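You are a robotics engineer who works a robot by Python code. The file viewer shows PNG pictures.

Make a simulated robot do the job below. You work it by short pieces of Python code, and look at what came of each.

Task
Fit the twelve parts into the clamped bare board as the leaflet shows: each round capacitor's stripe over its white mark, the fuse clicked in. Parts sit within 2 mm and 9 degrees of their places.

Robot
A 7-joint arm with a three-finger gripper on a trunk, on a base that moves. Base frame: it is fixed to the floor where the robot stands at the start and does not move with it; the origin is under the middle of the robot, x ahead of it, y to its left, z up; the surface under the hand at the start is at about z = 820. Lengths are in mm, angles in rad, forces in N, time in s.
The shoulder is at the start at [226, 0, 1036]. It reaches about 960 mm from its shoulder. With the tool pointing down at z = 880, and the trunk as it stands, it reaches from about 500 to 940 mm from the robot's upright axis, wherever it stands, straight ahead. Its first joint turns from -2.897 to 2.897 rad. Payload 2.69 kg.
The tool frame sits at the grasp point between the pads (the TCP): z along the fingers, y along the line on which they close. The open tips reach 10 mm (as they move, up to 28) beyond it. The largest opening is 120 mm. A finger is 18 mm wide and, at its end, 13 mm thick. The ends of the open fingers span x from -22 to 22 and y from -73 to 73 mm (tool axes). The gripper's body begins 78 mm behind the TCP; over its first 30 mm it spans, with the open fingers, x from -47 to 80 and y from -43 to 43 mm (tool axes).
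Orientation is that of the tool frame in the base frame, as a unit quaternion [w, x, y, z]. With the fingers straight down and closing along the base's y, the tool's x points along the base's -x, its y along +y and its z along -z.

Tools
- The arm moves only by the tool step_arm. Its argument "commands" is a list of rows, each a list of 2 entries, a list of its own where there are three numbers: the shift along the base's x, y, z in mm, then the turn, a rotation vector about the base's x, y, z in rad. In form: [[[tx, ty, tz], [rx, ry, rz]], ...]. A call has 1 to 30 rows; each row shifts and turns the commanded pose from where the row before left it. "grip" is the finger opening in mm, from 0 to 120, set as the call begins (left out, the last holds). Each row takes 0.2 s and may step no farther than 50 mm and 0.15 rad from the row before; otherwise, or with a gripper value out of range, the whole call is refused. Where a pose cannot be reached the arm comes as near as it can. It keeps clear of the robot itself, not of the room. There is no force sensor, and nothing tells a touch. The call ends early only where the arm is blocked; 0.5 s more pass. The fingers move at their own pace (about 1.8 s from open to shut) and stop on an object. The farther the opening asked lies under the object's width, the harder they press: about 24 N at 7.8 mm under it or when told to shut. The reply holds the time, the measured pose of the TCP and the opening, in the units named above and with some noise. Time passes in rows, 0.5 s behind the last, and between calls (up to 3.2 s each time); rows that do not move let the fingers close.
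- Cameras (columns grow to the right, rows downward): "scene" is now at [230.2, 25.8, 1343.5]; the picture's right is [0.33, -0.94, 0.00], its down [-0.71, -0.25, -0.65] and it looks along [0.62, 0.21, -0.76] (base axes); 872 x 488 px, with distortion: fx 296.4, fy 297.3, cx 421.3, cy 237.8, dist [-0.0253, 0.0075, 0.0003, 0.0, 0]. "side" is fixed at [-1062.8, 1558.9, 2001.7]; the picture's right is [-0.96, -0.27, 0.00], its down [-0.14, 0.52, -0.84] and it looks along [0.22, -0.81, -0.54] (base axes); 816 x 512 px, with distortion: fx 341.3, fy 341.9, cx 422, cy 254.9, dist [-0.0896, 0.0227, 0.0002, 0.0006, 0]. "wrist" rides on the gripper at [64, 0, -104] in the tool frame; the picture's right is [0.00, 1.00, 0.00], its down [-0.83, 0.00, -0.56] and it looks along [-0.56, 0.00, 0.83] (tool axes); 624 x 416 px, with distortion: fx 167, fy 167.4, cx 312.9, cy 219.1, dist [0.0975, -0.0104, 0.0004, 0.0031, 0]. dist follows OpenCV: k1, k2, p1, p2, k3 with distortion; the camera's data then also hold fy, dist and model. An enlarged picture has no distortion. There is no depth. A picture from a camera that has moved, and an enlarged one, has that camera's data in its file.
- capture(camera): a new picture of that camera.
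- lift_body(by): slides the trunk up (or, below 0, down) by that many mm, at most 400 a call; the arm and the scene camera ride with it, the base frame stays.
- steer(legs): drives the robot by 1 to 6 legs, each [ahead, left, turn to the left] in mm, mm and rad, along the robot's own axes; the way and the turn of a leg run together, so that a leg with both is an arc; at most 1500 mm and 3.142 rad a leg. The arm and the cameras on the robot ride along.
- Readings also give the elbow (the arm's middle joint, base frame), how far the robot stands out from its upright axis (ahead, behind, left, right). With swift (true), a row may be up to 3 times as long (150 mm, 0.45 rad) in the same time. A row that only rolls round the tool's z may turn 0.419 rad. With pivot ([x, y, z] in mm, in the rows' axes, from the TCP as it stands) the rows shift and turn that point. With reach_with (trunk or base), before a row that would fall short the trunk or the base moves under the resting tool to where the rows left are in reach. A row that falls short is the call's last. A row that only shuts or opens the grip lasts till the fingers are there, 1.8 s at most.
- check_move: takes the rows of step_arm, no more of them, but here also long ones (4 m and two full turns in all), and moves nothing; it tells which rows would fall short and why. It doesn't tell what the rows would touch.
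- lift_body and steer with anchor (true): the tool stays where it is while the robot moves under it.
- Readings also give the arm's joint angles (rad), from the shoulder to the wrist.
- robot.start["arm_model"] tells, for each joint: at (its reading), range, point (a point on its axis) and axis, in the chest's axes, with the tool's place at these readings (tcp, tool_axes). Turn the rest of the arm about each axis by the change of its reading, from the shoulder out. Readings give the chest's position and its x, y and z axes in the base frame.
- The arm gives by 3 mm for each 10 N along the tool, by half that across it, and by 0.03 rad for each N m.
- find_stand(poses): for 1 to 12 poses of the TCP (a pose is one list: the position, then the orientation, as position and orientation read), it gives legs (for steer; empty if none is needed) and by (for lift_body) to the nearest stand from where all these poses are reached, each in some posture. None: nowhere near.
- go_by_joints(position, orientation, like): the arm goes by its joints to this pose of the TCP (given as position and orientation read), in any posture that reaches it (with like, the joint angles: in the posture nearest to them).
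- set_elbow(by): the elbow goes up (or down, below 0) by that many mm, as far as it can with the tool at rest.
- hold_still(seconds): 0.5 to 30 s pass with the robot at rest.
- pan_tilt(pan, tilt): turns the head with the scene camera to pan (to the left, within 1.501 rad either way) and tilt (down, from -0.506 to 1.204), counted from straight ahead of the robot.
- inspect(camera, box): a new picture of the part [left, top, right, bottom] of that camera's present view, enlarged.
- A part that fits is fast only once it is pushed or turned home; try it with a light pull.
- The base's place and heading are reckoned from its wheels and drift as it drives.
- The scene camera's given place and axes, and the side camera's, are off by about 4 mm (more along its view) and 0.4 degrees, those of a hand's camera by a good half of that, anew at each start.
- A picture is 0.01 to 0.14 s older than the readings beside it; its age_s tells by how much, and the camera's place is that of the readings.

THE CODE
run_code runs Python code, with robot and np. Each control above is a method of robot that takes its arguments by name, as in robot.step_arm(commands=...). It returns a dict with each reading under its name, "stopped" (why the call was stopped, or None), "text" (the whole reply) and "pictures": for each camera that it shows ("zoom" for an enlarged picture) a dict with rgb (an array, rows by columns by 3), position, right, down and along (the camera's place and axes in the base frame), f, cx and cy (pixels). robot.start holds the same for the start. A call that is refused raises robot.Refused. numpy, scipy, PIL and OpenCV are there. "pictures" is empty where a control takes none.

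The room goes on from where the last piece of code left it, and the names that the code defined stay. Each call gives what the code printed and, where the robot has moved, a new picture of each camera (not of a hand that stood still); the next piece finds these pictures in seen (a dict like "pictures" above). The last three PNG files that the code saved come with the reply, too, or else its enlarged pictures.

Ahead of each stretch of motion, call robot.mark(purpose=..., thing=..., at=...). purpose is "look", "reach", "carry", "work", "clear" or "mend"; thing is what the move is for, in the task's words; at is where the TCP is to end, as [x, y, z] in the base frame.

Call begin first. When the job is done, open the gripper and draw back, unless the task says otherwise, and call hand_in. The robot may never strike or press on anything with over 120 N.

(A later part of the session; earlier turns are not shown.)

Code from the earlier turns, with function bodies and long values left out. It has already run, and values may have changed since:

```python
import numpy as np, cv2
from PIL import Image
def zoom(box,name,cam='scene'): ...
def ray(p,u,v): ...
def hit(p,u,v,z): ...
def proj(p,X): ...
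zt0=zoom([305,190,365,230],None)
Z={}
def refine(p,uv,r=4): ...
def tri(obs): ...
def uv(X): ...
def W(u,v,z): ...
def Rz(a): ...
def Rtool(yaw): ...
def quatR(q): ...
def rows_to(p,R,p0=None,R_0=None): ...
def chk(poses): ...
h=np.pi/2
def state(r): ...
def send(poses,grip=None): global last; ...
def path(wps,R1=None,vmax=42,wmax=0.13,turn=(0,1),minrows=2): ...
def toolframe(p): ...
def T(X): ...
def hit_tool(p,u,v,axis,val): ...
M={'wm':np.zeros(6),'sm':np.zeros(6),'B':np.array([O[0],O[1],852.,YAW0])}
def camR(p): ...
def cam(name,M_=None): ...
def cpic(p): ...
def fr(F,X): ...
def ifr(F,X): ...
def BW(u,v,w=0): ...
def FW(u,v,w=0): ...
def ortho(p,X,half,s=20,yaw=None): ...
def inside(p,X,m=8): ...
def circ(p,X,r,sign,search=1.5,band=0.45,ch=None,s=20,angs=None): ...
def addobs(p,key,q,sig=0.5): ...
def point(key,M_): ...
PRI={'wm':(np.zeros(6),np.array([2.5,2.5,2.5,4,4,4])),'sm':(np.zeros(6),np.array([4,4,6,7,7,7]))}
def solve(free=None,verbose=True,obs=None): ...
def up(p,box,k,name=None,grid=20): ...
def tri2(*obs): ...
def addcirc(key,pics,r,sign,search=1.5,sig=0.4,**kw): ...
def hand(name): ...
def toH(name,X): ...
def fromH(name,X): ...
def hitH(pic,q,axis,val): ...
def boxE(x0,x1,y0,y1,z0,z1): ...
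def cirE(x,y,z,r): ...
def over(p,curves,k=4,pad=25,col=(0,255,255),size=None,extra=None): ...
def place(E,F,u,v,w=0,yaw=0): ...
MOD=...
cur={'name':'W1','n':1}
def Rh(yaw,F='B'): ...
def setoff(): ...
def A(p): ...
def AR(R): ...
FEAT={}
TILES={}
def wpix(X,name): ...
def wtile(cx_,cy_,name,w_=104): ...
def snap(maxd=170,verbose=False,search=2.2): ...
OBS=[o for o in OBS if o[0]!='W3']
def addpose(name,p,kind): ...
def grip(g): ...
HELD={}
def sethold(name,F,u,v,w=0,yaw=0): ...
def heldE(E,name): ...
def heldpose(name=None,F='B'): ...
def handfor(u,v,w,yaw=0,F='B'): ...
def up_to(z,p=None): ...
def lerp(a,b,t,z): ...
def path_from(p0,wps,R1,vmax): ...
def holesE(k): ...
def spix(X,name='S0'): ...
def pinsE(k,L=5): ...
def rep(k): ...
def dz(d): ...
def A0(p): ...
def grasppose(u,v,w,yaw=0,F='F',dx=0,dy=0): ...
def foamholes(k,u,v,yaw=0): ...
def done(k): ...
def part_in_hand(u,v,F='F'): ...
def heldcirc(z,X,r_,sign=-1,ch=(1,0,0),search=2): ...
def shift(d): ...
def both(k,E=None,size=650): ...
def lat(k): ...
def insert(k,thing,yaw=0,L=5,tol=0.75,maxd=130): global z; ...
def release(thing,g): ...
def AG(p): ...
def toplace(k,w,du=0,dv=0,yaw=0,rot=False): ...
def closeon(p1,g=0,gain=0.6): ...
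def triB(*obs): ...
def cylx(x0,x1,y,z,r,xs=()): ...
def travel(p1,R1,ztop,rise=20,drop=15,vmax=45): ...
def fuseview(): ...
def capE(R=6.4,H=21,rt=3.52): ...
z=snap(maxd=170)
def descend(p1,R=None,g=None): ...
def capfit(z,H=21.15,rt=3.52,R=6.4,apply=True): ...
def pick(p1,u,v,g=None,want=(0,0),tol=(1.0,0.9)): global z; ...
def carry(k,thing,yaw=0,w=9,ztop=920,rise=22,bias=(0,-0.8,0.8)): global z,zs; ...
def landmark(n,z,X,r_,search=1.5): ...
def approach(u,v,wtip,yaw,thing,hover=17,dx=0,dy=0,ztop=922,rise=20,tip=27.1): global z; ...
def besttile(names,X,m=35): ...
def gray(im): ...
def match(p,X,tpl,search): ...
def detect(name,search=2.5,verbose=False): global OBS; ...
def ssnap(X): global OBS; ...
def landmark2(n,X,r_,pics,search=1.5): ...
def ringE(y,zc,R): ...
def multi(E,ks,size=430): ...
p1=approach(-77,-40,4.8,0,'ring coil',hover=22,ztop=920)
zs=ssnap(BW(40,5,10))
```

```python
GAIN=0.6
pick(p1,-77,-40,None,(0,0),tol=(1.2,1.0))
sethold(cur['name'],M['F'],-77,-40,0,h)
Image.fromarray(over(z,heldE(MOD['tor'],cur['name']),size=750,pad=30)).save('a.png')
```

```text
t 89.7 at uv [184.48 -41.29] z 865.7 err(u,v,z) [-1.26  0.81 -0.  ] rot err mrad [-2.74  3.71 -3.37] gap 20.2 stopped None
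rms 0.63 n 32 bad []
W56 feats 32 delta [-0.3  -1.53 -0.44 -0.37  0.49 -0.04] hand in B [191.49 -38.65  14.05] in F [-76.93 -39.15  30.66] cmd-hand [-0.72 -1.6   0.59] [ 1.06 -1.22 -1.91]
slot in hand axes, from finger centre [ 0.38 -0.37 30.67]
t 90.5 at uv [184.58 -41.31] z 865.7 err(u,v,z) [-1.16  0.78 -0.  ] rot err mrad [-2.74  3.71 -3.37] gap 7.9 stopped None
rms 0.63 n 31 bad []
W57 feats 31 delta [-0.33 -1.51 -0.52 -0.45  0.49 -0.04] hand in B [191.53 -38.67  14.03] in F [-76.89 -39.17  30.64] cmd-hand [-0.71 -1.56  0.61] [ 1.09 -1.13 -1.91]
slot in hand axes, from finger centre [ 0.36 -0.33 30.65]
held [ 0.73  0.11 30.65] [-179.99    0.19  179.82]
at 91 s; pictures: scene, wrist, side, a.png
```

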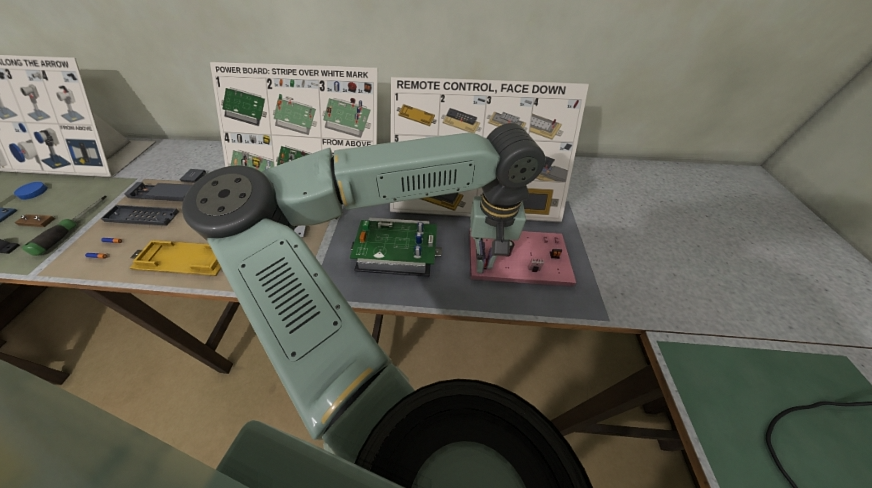

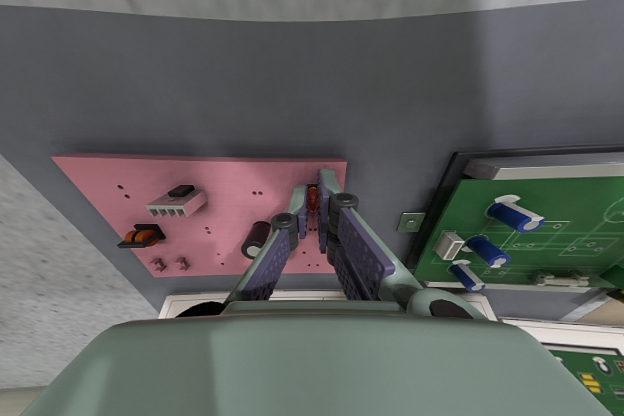

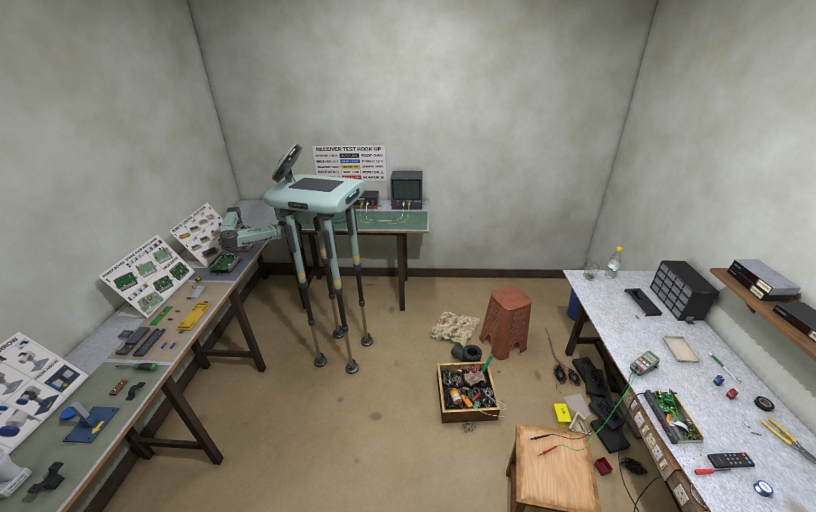

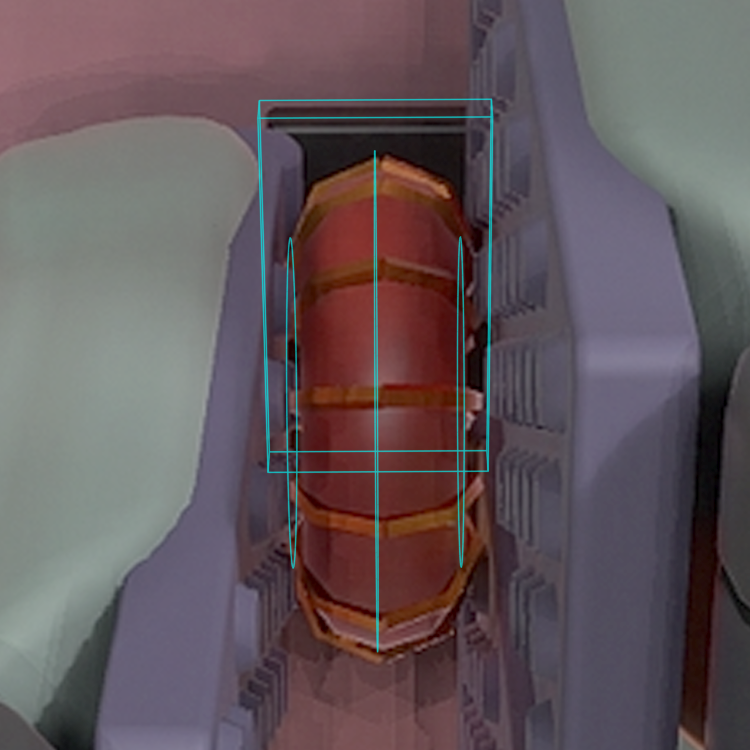

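```python
HELD['p']=np.array([0.5,0.4,30.55]); HELD['R']=np.array([[-1,0,0],[0,1,0],[0,0,-1.]])
foamholes('tor',-77,-40,h)
carry('tor','ring coil',np.pi,ztop=924,rise=24,bias=(0.6,-1.0,1.0))
both('tor')
```

```text
t 94.1 at uv [11.87 36.96] z 889.8 err(u,v,z) [ 0.5  -0.28 -0.21] rot err mrad [-2.81 -2.35 -3.91] gap 7.9 stopped None
rms 0.77 n 19 bad [('W58', ('b3', 'bc1'), np.float64(2.5))]
W58 feats 19 delta [ 0.9   1.02  0.88 -0.92  0.12  0.68] hand in B [16.88 39.78 38.76] in F [-251.58   39.21   55.37] cmd-hand [ 0.74 -1.69  0.19] [ 1.97  1.63 -1.34]
part off place (u,v,w) [-0.07 -0.14  8.21] angles [  0.05   0.1  179.79]
at 94 s; pictures: scene, wrist, side, a.png
```

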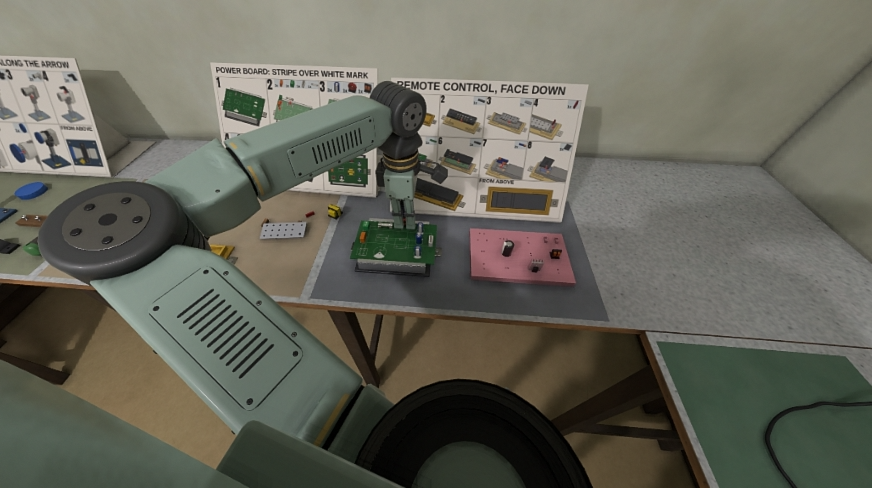

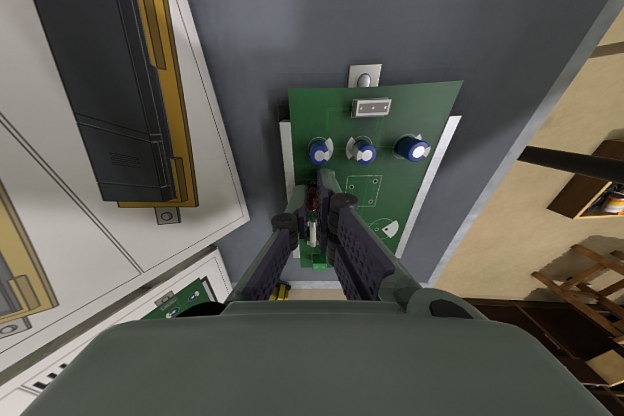

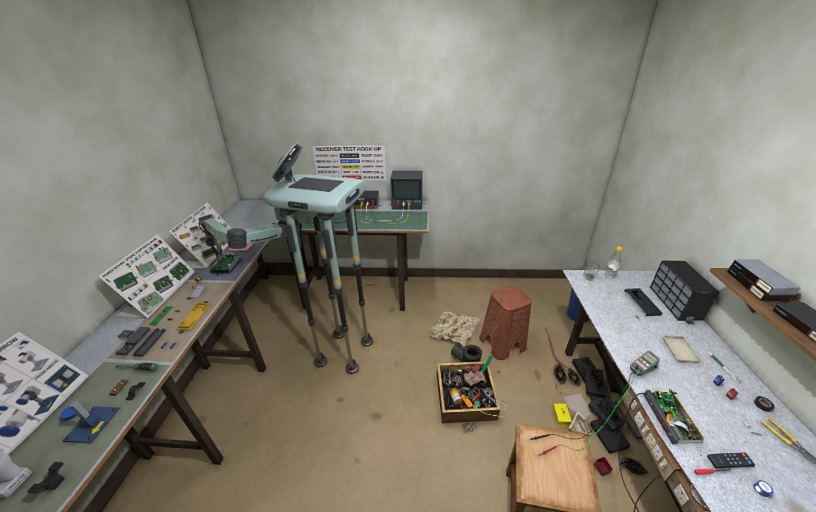

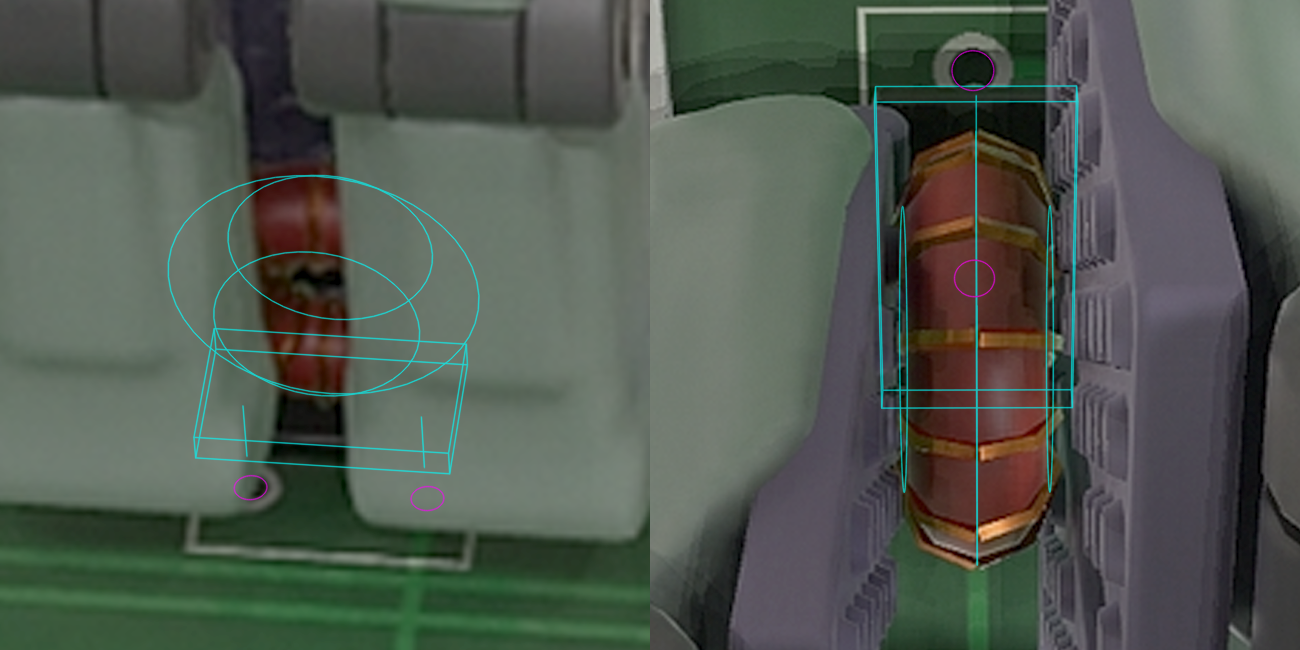

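```python
FEAT.pop(('b3','bc1')); landmark2('bc1',(51.5,34.5,21),3.53,[TILES['S55'][0],besttile((cur['name'],),BW(51.5,34.5,21),25)])
insert('tor','ring coil',np.pi,maxd=150,tol=0.95)
zs=ssnap(BW(0,5,10)); both('tor')
```

```text
bc1 [51.35 34.59 20.87] off [-0.15  0.09 -0.13] [0. 0.]
t 95.1 at uv [ 9.99 38.48] z 880.4 err(u,v,z) [-1.43  1.15  0.6 ] rot err mrad [-2.81 -2.35 -3.91] gap 7.9 stopped None
rms 0.48 n 17 bad []
W59 feats 17 delta [-0.7   0.91 -0.22 -1.15  1.86  1.45] hand in B [16.28 40.31 30.42] in F [-252.17   39.74   47.03] cmd-hand [ 0.48 -2.42 -1.68] [ 3.31  2.09 -0.04]
part off place (u,v,w) [-0.63  0.39 -0.13] angles [  0.04   0.18 179.72]
at 95 s; pictures: scene, wrist, side, a.png
```

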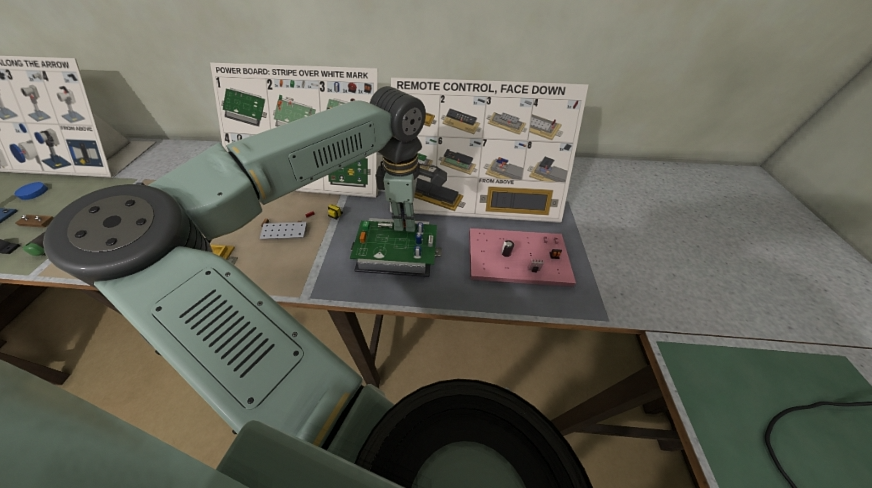

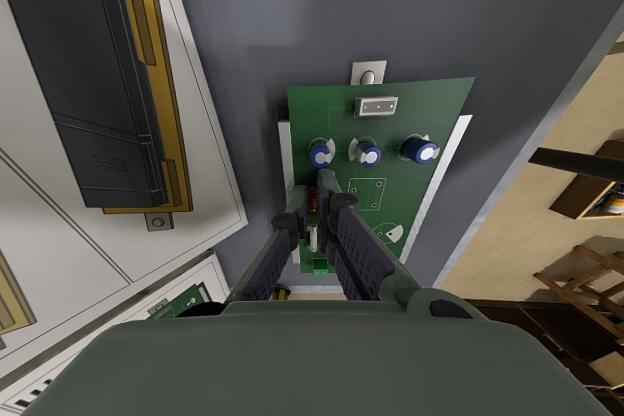

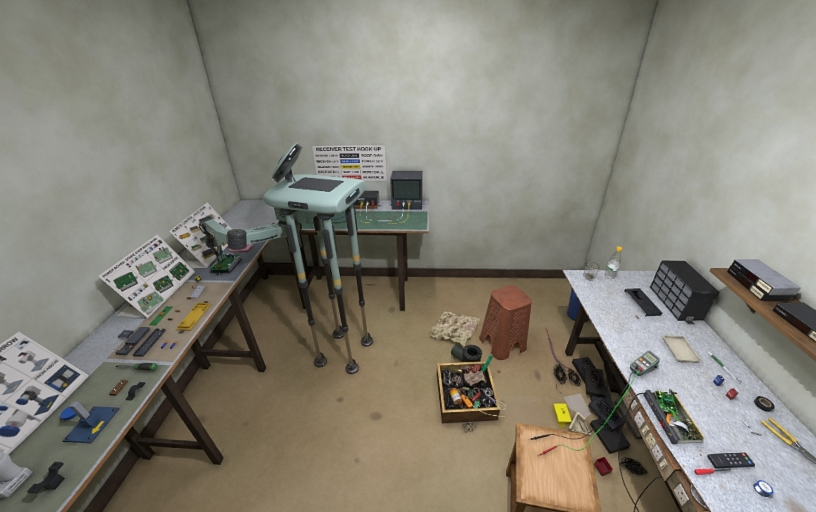

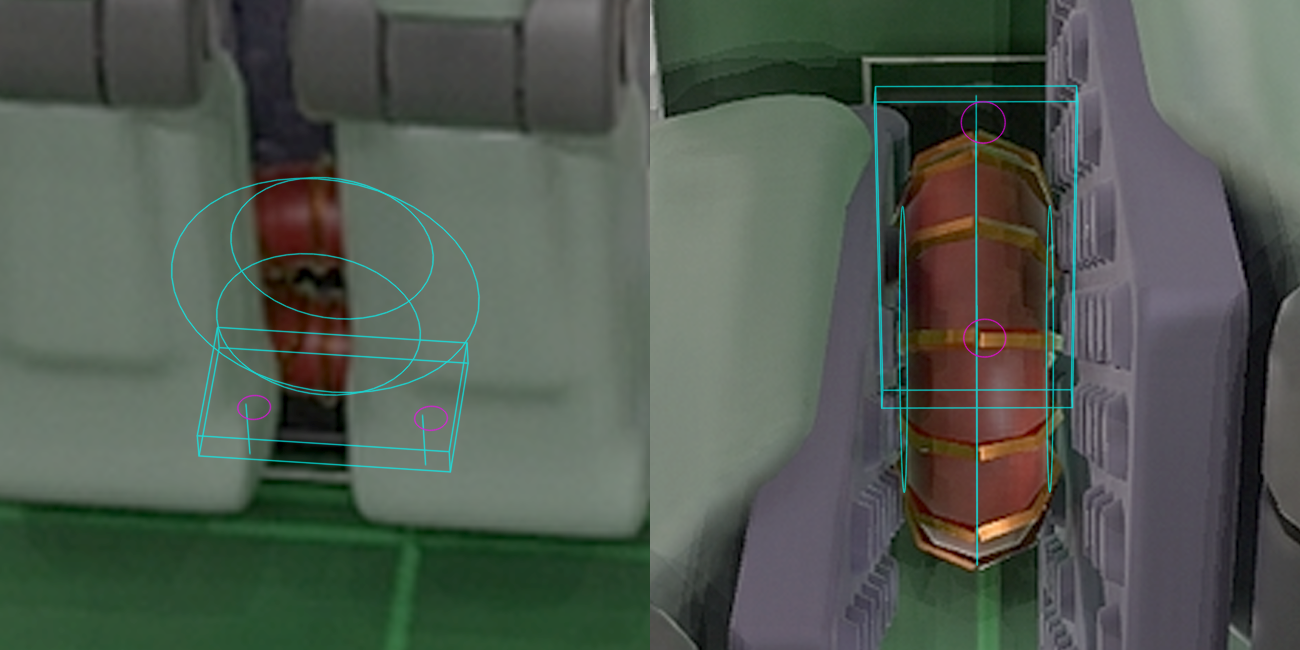

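```python
done('tor')
release('ring coil',29)
p1=approach(76,0,5.2,0,'choke',hover=20,dx=-6.5,ztop=922,rise=24,tip=27.3)
Image.fromarray(over(z,place(MOD['choke'],M['F'],76,0),size=600,pad=40)).save('a.png')
```

```text
t 95.9 at uv [ 9.94 38.29] z 879.9 err(u,v,z) [-1.48  0.96 -0.9 ] rot err mrad [-2.81 -2.35 -3.91] gap 28.9 stopped None
t 99.6 at uv [336.7   -7.78] z 885.6 err(u,v,z) [-1.56 -0.01  0.25] rot err mrad [-4.22 -0.51  0.6 ] gap 28.9 stopped None
rms 0.25 n 17 bad []
W60 feats 17 delta [ 0.11 -0.92 -0.35  0.09  0.66  1.13] hand in B [343.86  -5.38  34.36] in F [75.42 -5.82 50.98] cmd-hand [-0.05 -1.67 -0.08] [ 3.88 -1.22 -4.27]
slot in hand axes, from finger centre [-6.39 -0.87 50.95]
at 100 s; pictures: scene, wrist, side, a.png
```

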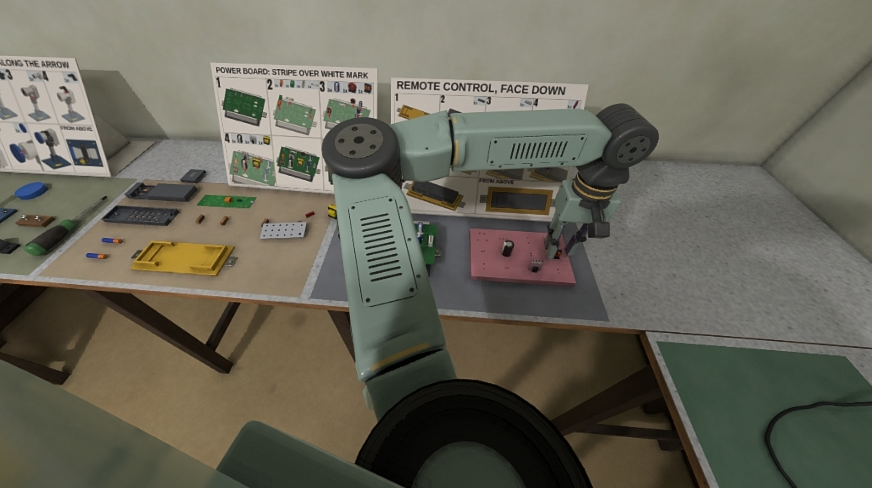

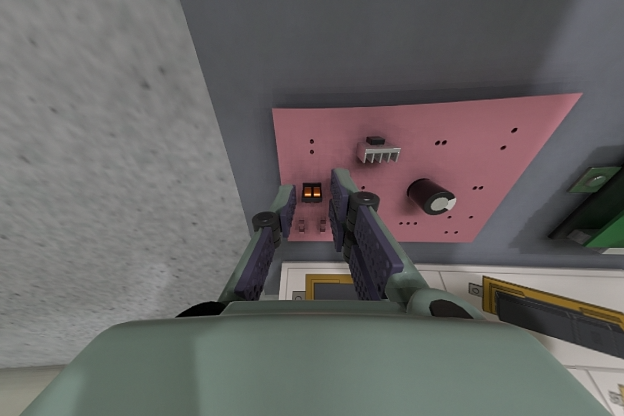

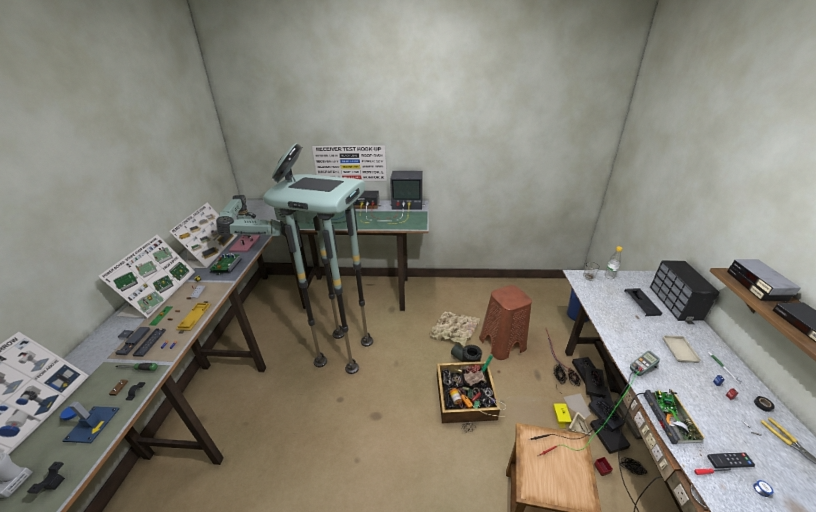

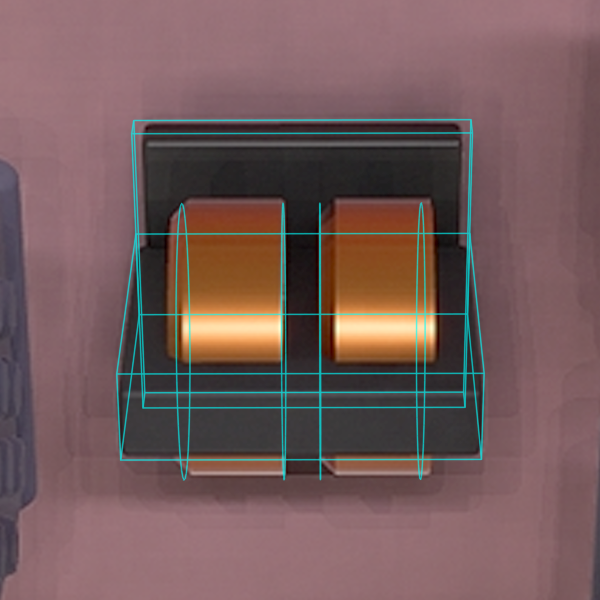

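```python
MOD['choke']=boxE(-9,9,-8.3,8.3,0,2.2)+boxE(-9.5,9.5,-1.9,1.9,2.2,20.8)+cylx(-7,7,0,10.6,7.5,(-1.3,1.3))
zpre=z
pick(p1,76,0,None,(-6.5,0),tol=(0.9,1.0))
sethold(cur['name'],M['F'],76,0,0,0)
Image.fromarray(np.hstack([over(zpre,place(MOD['choke'],M['F'],76,0),size=650,pad=20),over(z,heldE(MOD['choke'],cur['name']),size=650,pad=20)])).save('a.png')
```

```text
t 100.6 at uv [336.68  -6.64] z 866.8 err(u,v,z) [-2.19  1.32 -0.07] rot err mrad [-4.22 -0.51  0.6 ] gap 28.9 stopped None
rms 0.35 n 14 bad []
W61 feats 14 delta [-0.44  0.46 -1.07 -0.27  1.54  0.63] hand in B [344.98  -5.24  16.5 ] in F [76.54 -5.68 33.11] cmd-hand [-0.49 -1.27 -0.69] [ 4.02 -1.62 -4.38]
slot in hand axes, from finger centre [-6.19  0.2  33.09]
t 101.4 at uv [336.49  -6.59] z 866.6 err(u,v,z) [-2.38  1.37 -0.27] rot err mrad [-4.22 -0.51  0.6 ] gap 17.8 stopped None
rms 0.4 n 17 bad []
W62 feats 17 delta [-0.46  0.45 -0.97 -0.4   1.33  0.4 ] hand in B [344.8   -5.21  16.33] in F [76.37 -5.64 32.94] cmd-hand [-0.48 -1.44 -0.52] [ 4.26 -1.31 -4.49]
slot in hand axes, from finger centre [-6.15  0.03 32.92]
held [-5.78  0.48 32.92] [-179.76   -0.19  -90.03]
at 101 s; pictures: scene, wrist, side, a.png
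```

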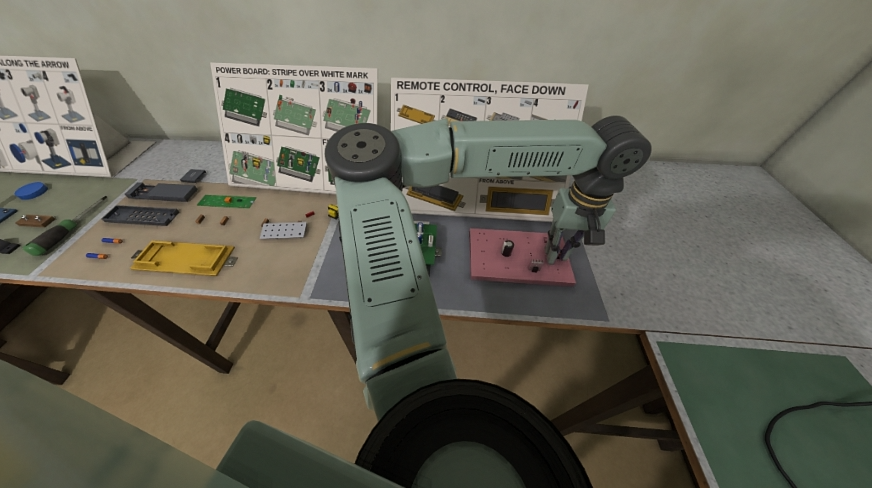

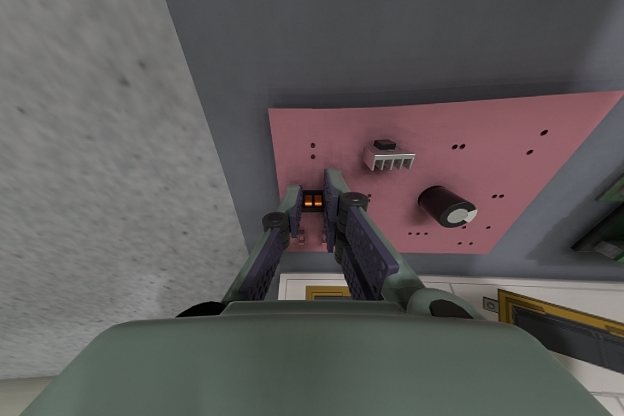

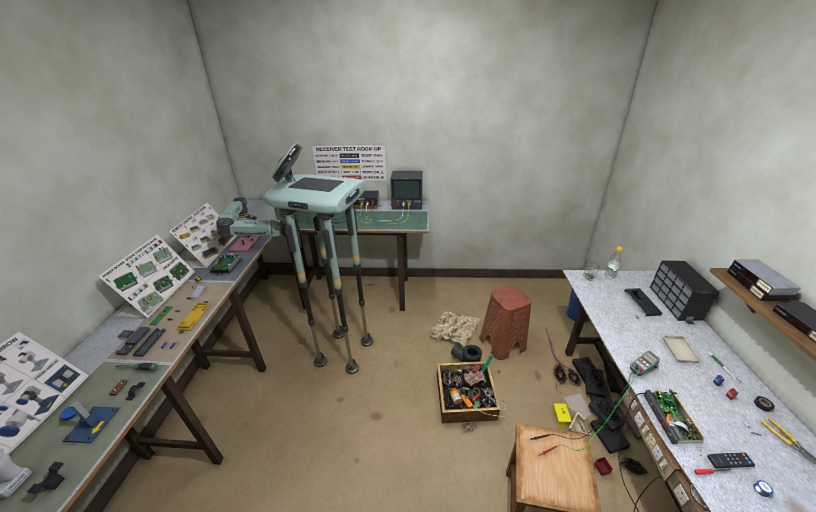

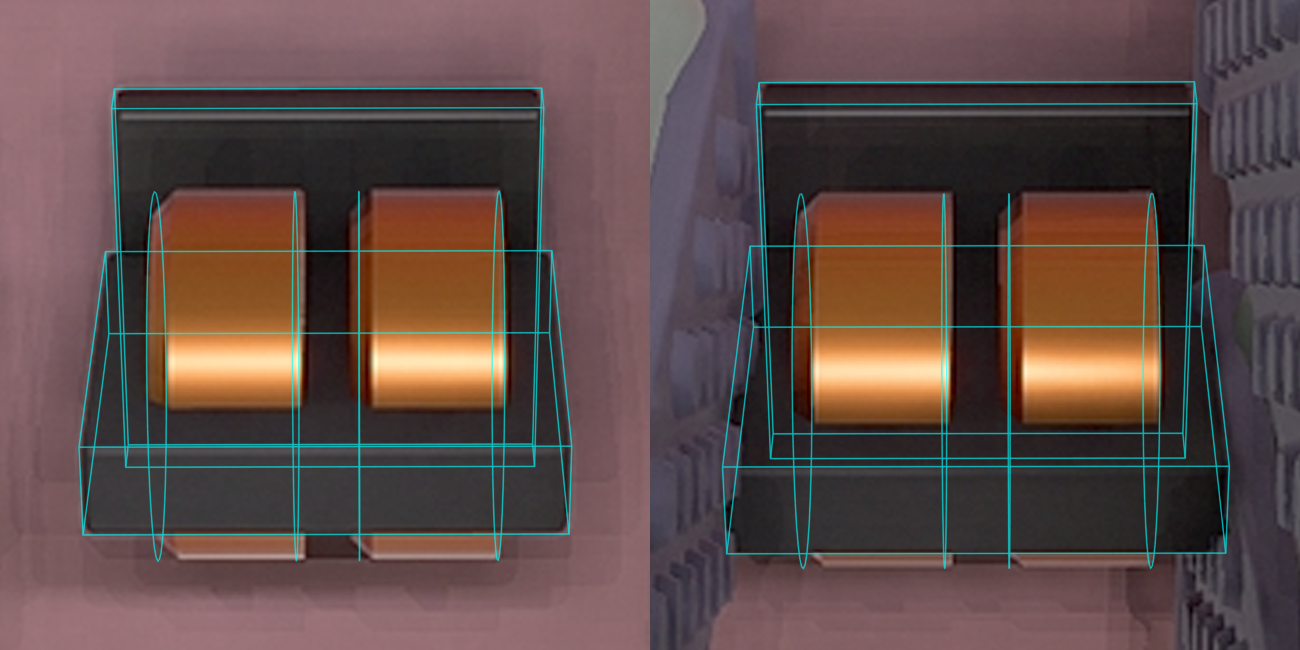

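```python
foamholes('choke',76,0,0)
carry('choke','choke',0,ztop=926,rise=26,bias=(0.4,-1.2,1.2))
both('choke')
```

```text
t 105.6 at uv [-73.37 -44.72] z 892.7 err(u,v,z) [-1.96 -0.44  0.1 ] rot err mrad [ 0.03 -3.83  0.7 ] gap 17.8 stopped None
rms 0.4 n 26 bad []
W63 feats 26 delta [-0.2   0.16 -0.2  -0.79  0.34  0.27] hand in B [-66.21 -41.42  42.11] in F [-334.63  -42.03   58.72] cmd-hand [ 0.68 -1.8  -0.56] [-0.06  1.76 -4.81]
part off place (u,v,w) [-0.07 -0.28  9.16] angles [-0.01  0.01 -0.01]
at 106 s; pictures: scene, wrist, side, a.png
```

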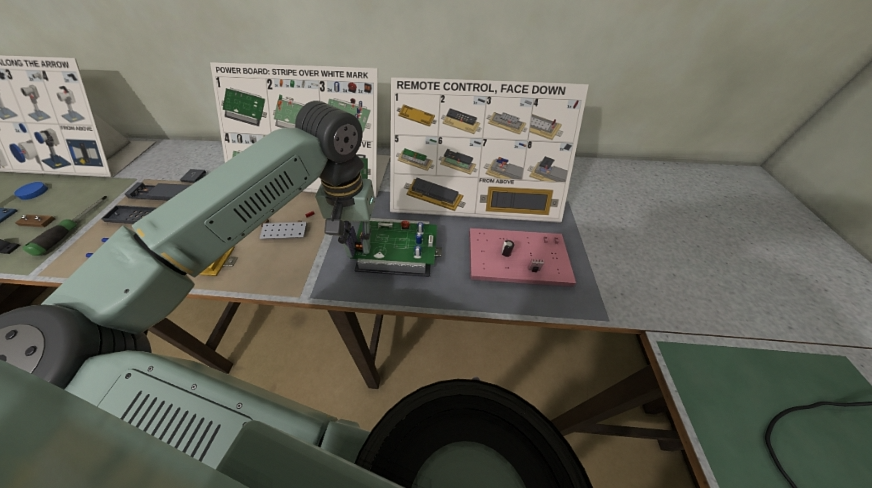

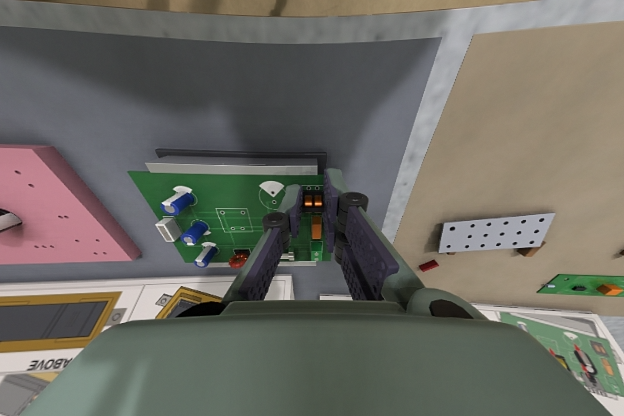

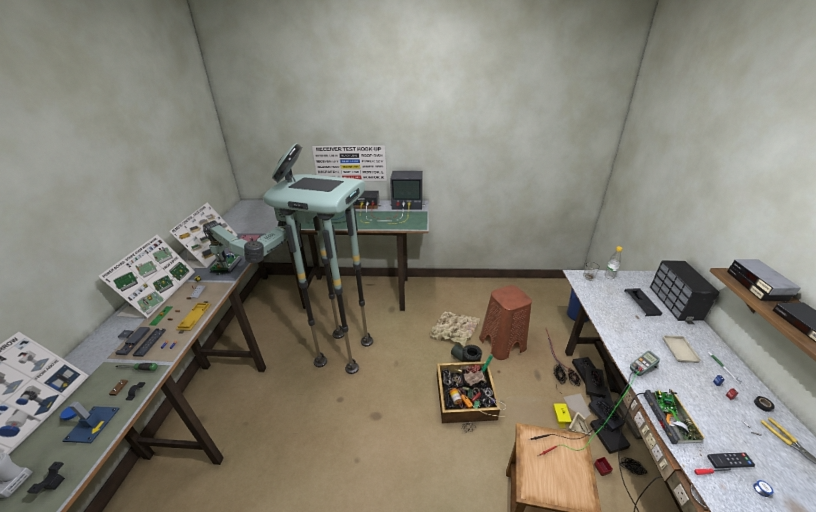

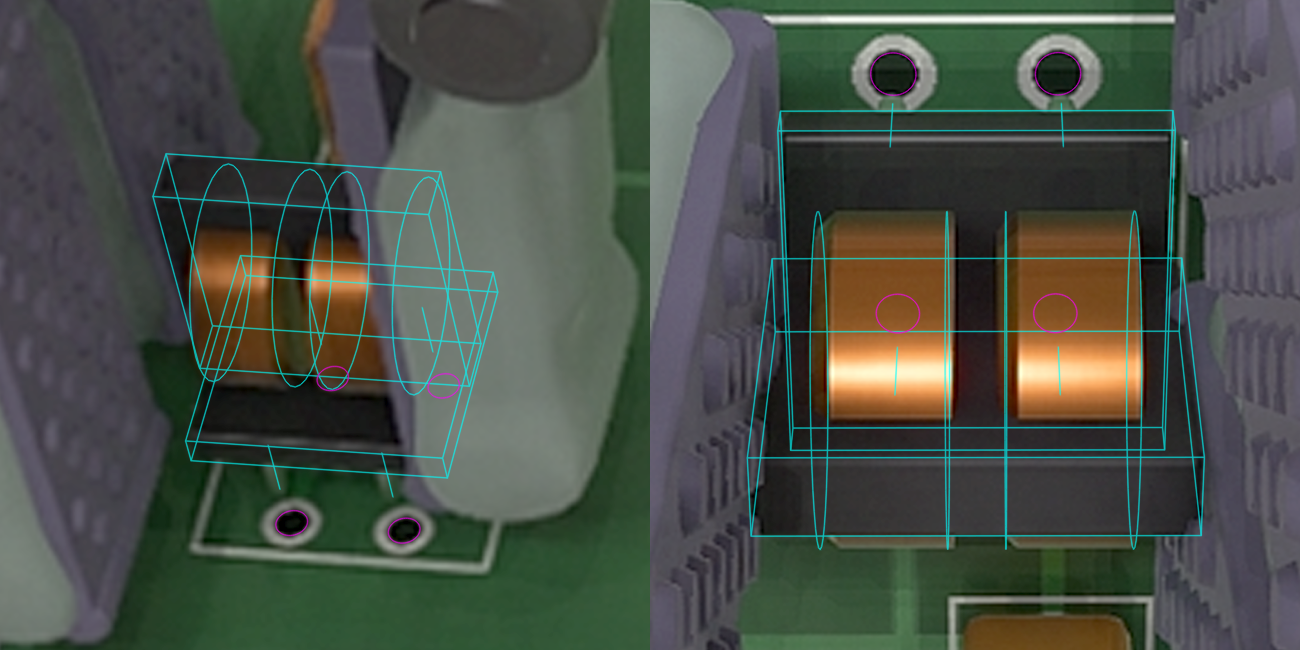

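```python
insert('choke','choke',0,maxd=190,tol=0.95)
zs=ssnap(BW(0,5,10)); both('choke')
```

```text
t 106.6 at uv [-73.34 -44.21] z 883.1 err(u,v,z) [-1.98 -0.1   1.66] rot err mrad [ 2.27 -5.56  2.68] gap 17.8 stopped None
rms 0.45 n 24 bad []
W64 feats 24 delta [-0.83  0.05  1.11  1.2   0.41 -1.35] hand in B [-65.56 -40.66  32.76] in F [-333.98  -41.27   49.38] cmd-hand [-0.04 -1.36 -2.38] [-2.17  1.25 -6.34]
part off place (u,v,w) [ 0.5   0.48 -0.18] angles [-0.01  0.13  0.08]
at 107 s; pictures: scene, wrist, side, a.png
```

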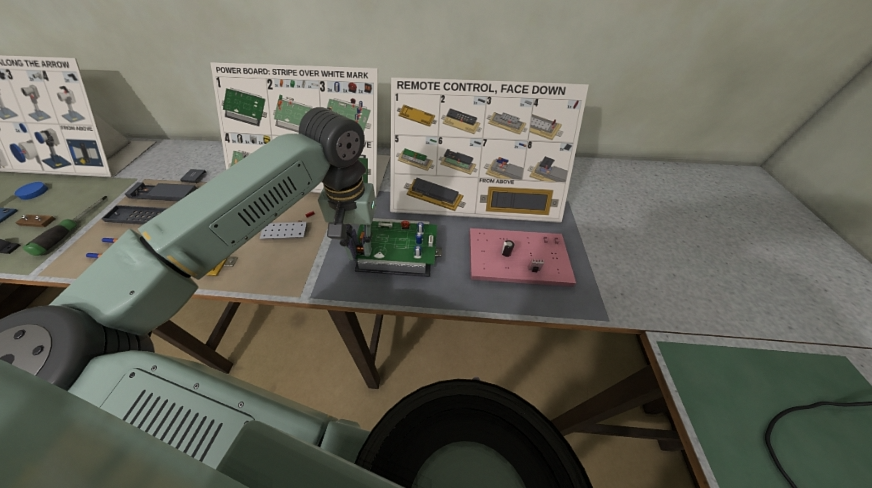

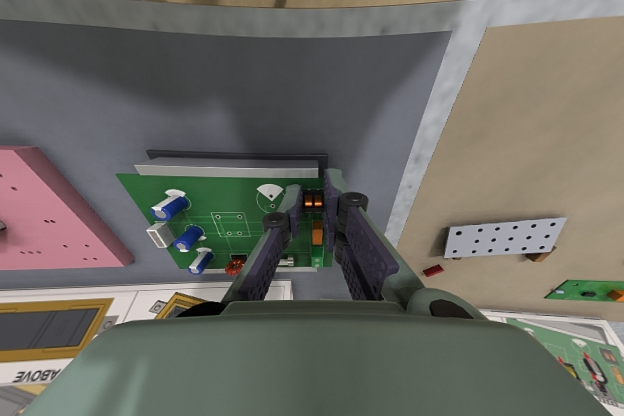

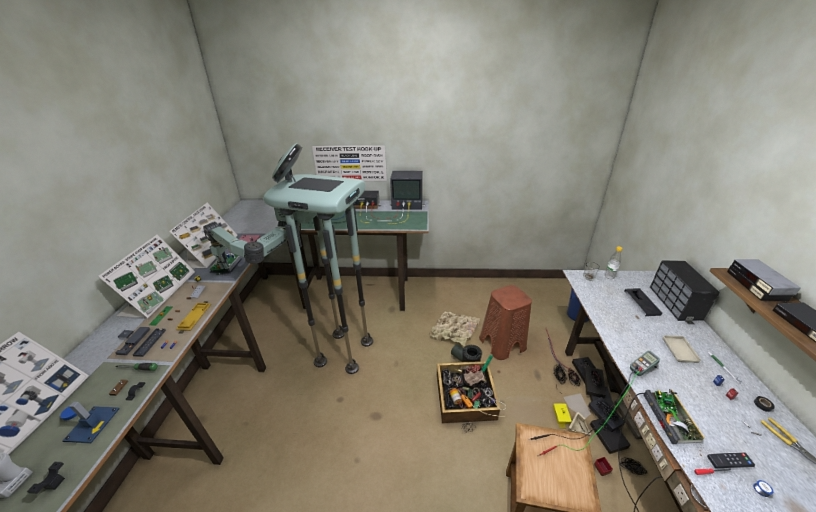

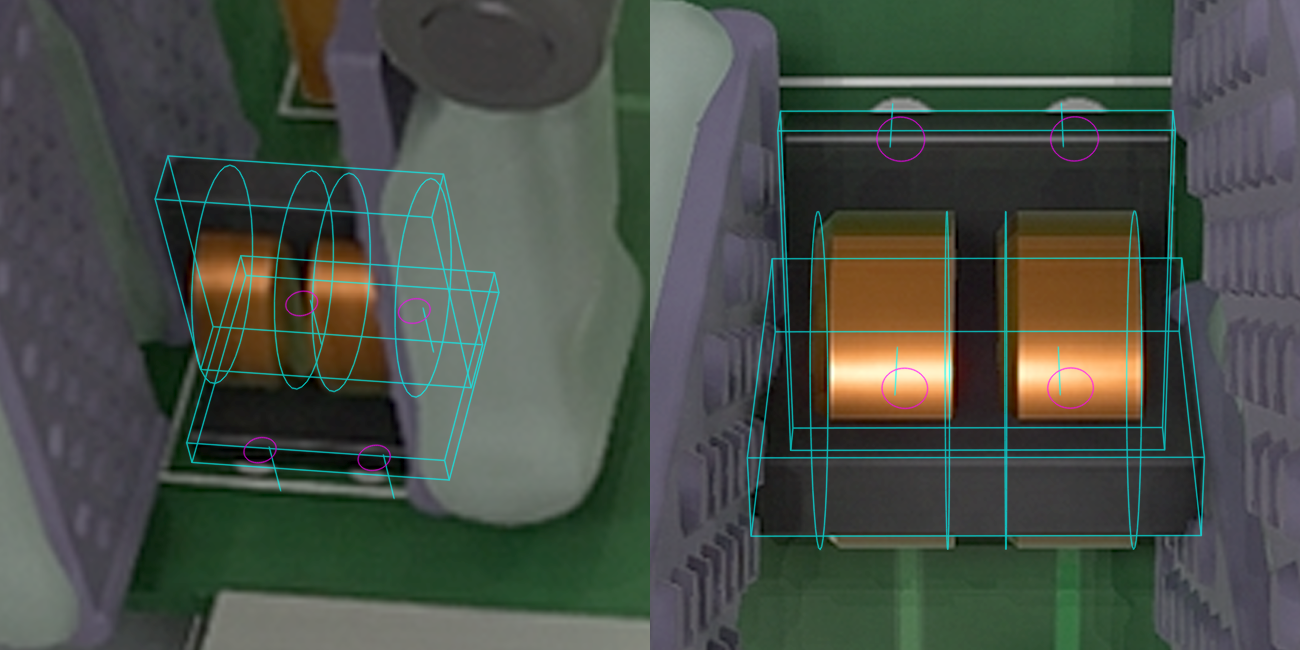

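```python
done('choke')
zt0['pose']='S0'; Z['zt0']=zt0
a=up(Z['zt0'],(330,160,560,390),3); b=up(Z['tr17'],(200,90,430,320),3); c=up(Z['tr24'],(155,50,475,370),690/320); d=up(Z['tr52'],(150,40,470,360),690/320)
Image.fromarray(np.vstack([np.hstack([a,b]),np.hstack([c[:690,:690],d[:690,:690]])])).save('a.png')
a=up(Z['sk49'],(200,90,430,320),3); b=up(Z['sk21'],(160,50,505,395),2)
Image.fromarray(np.hstack([a,b])).save('b.png')
```

```text
at 107 s; pictures: a.png, b.png
```

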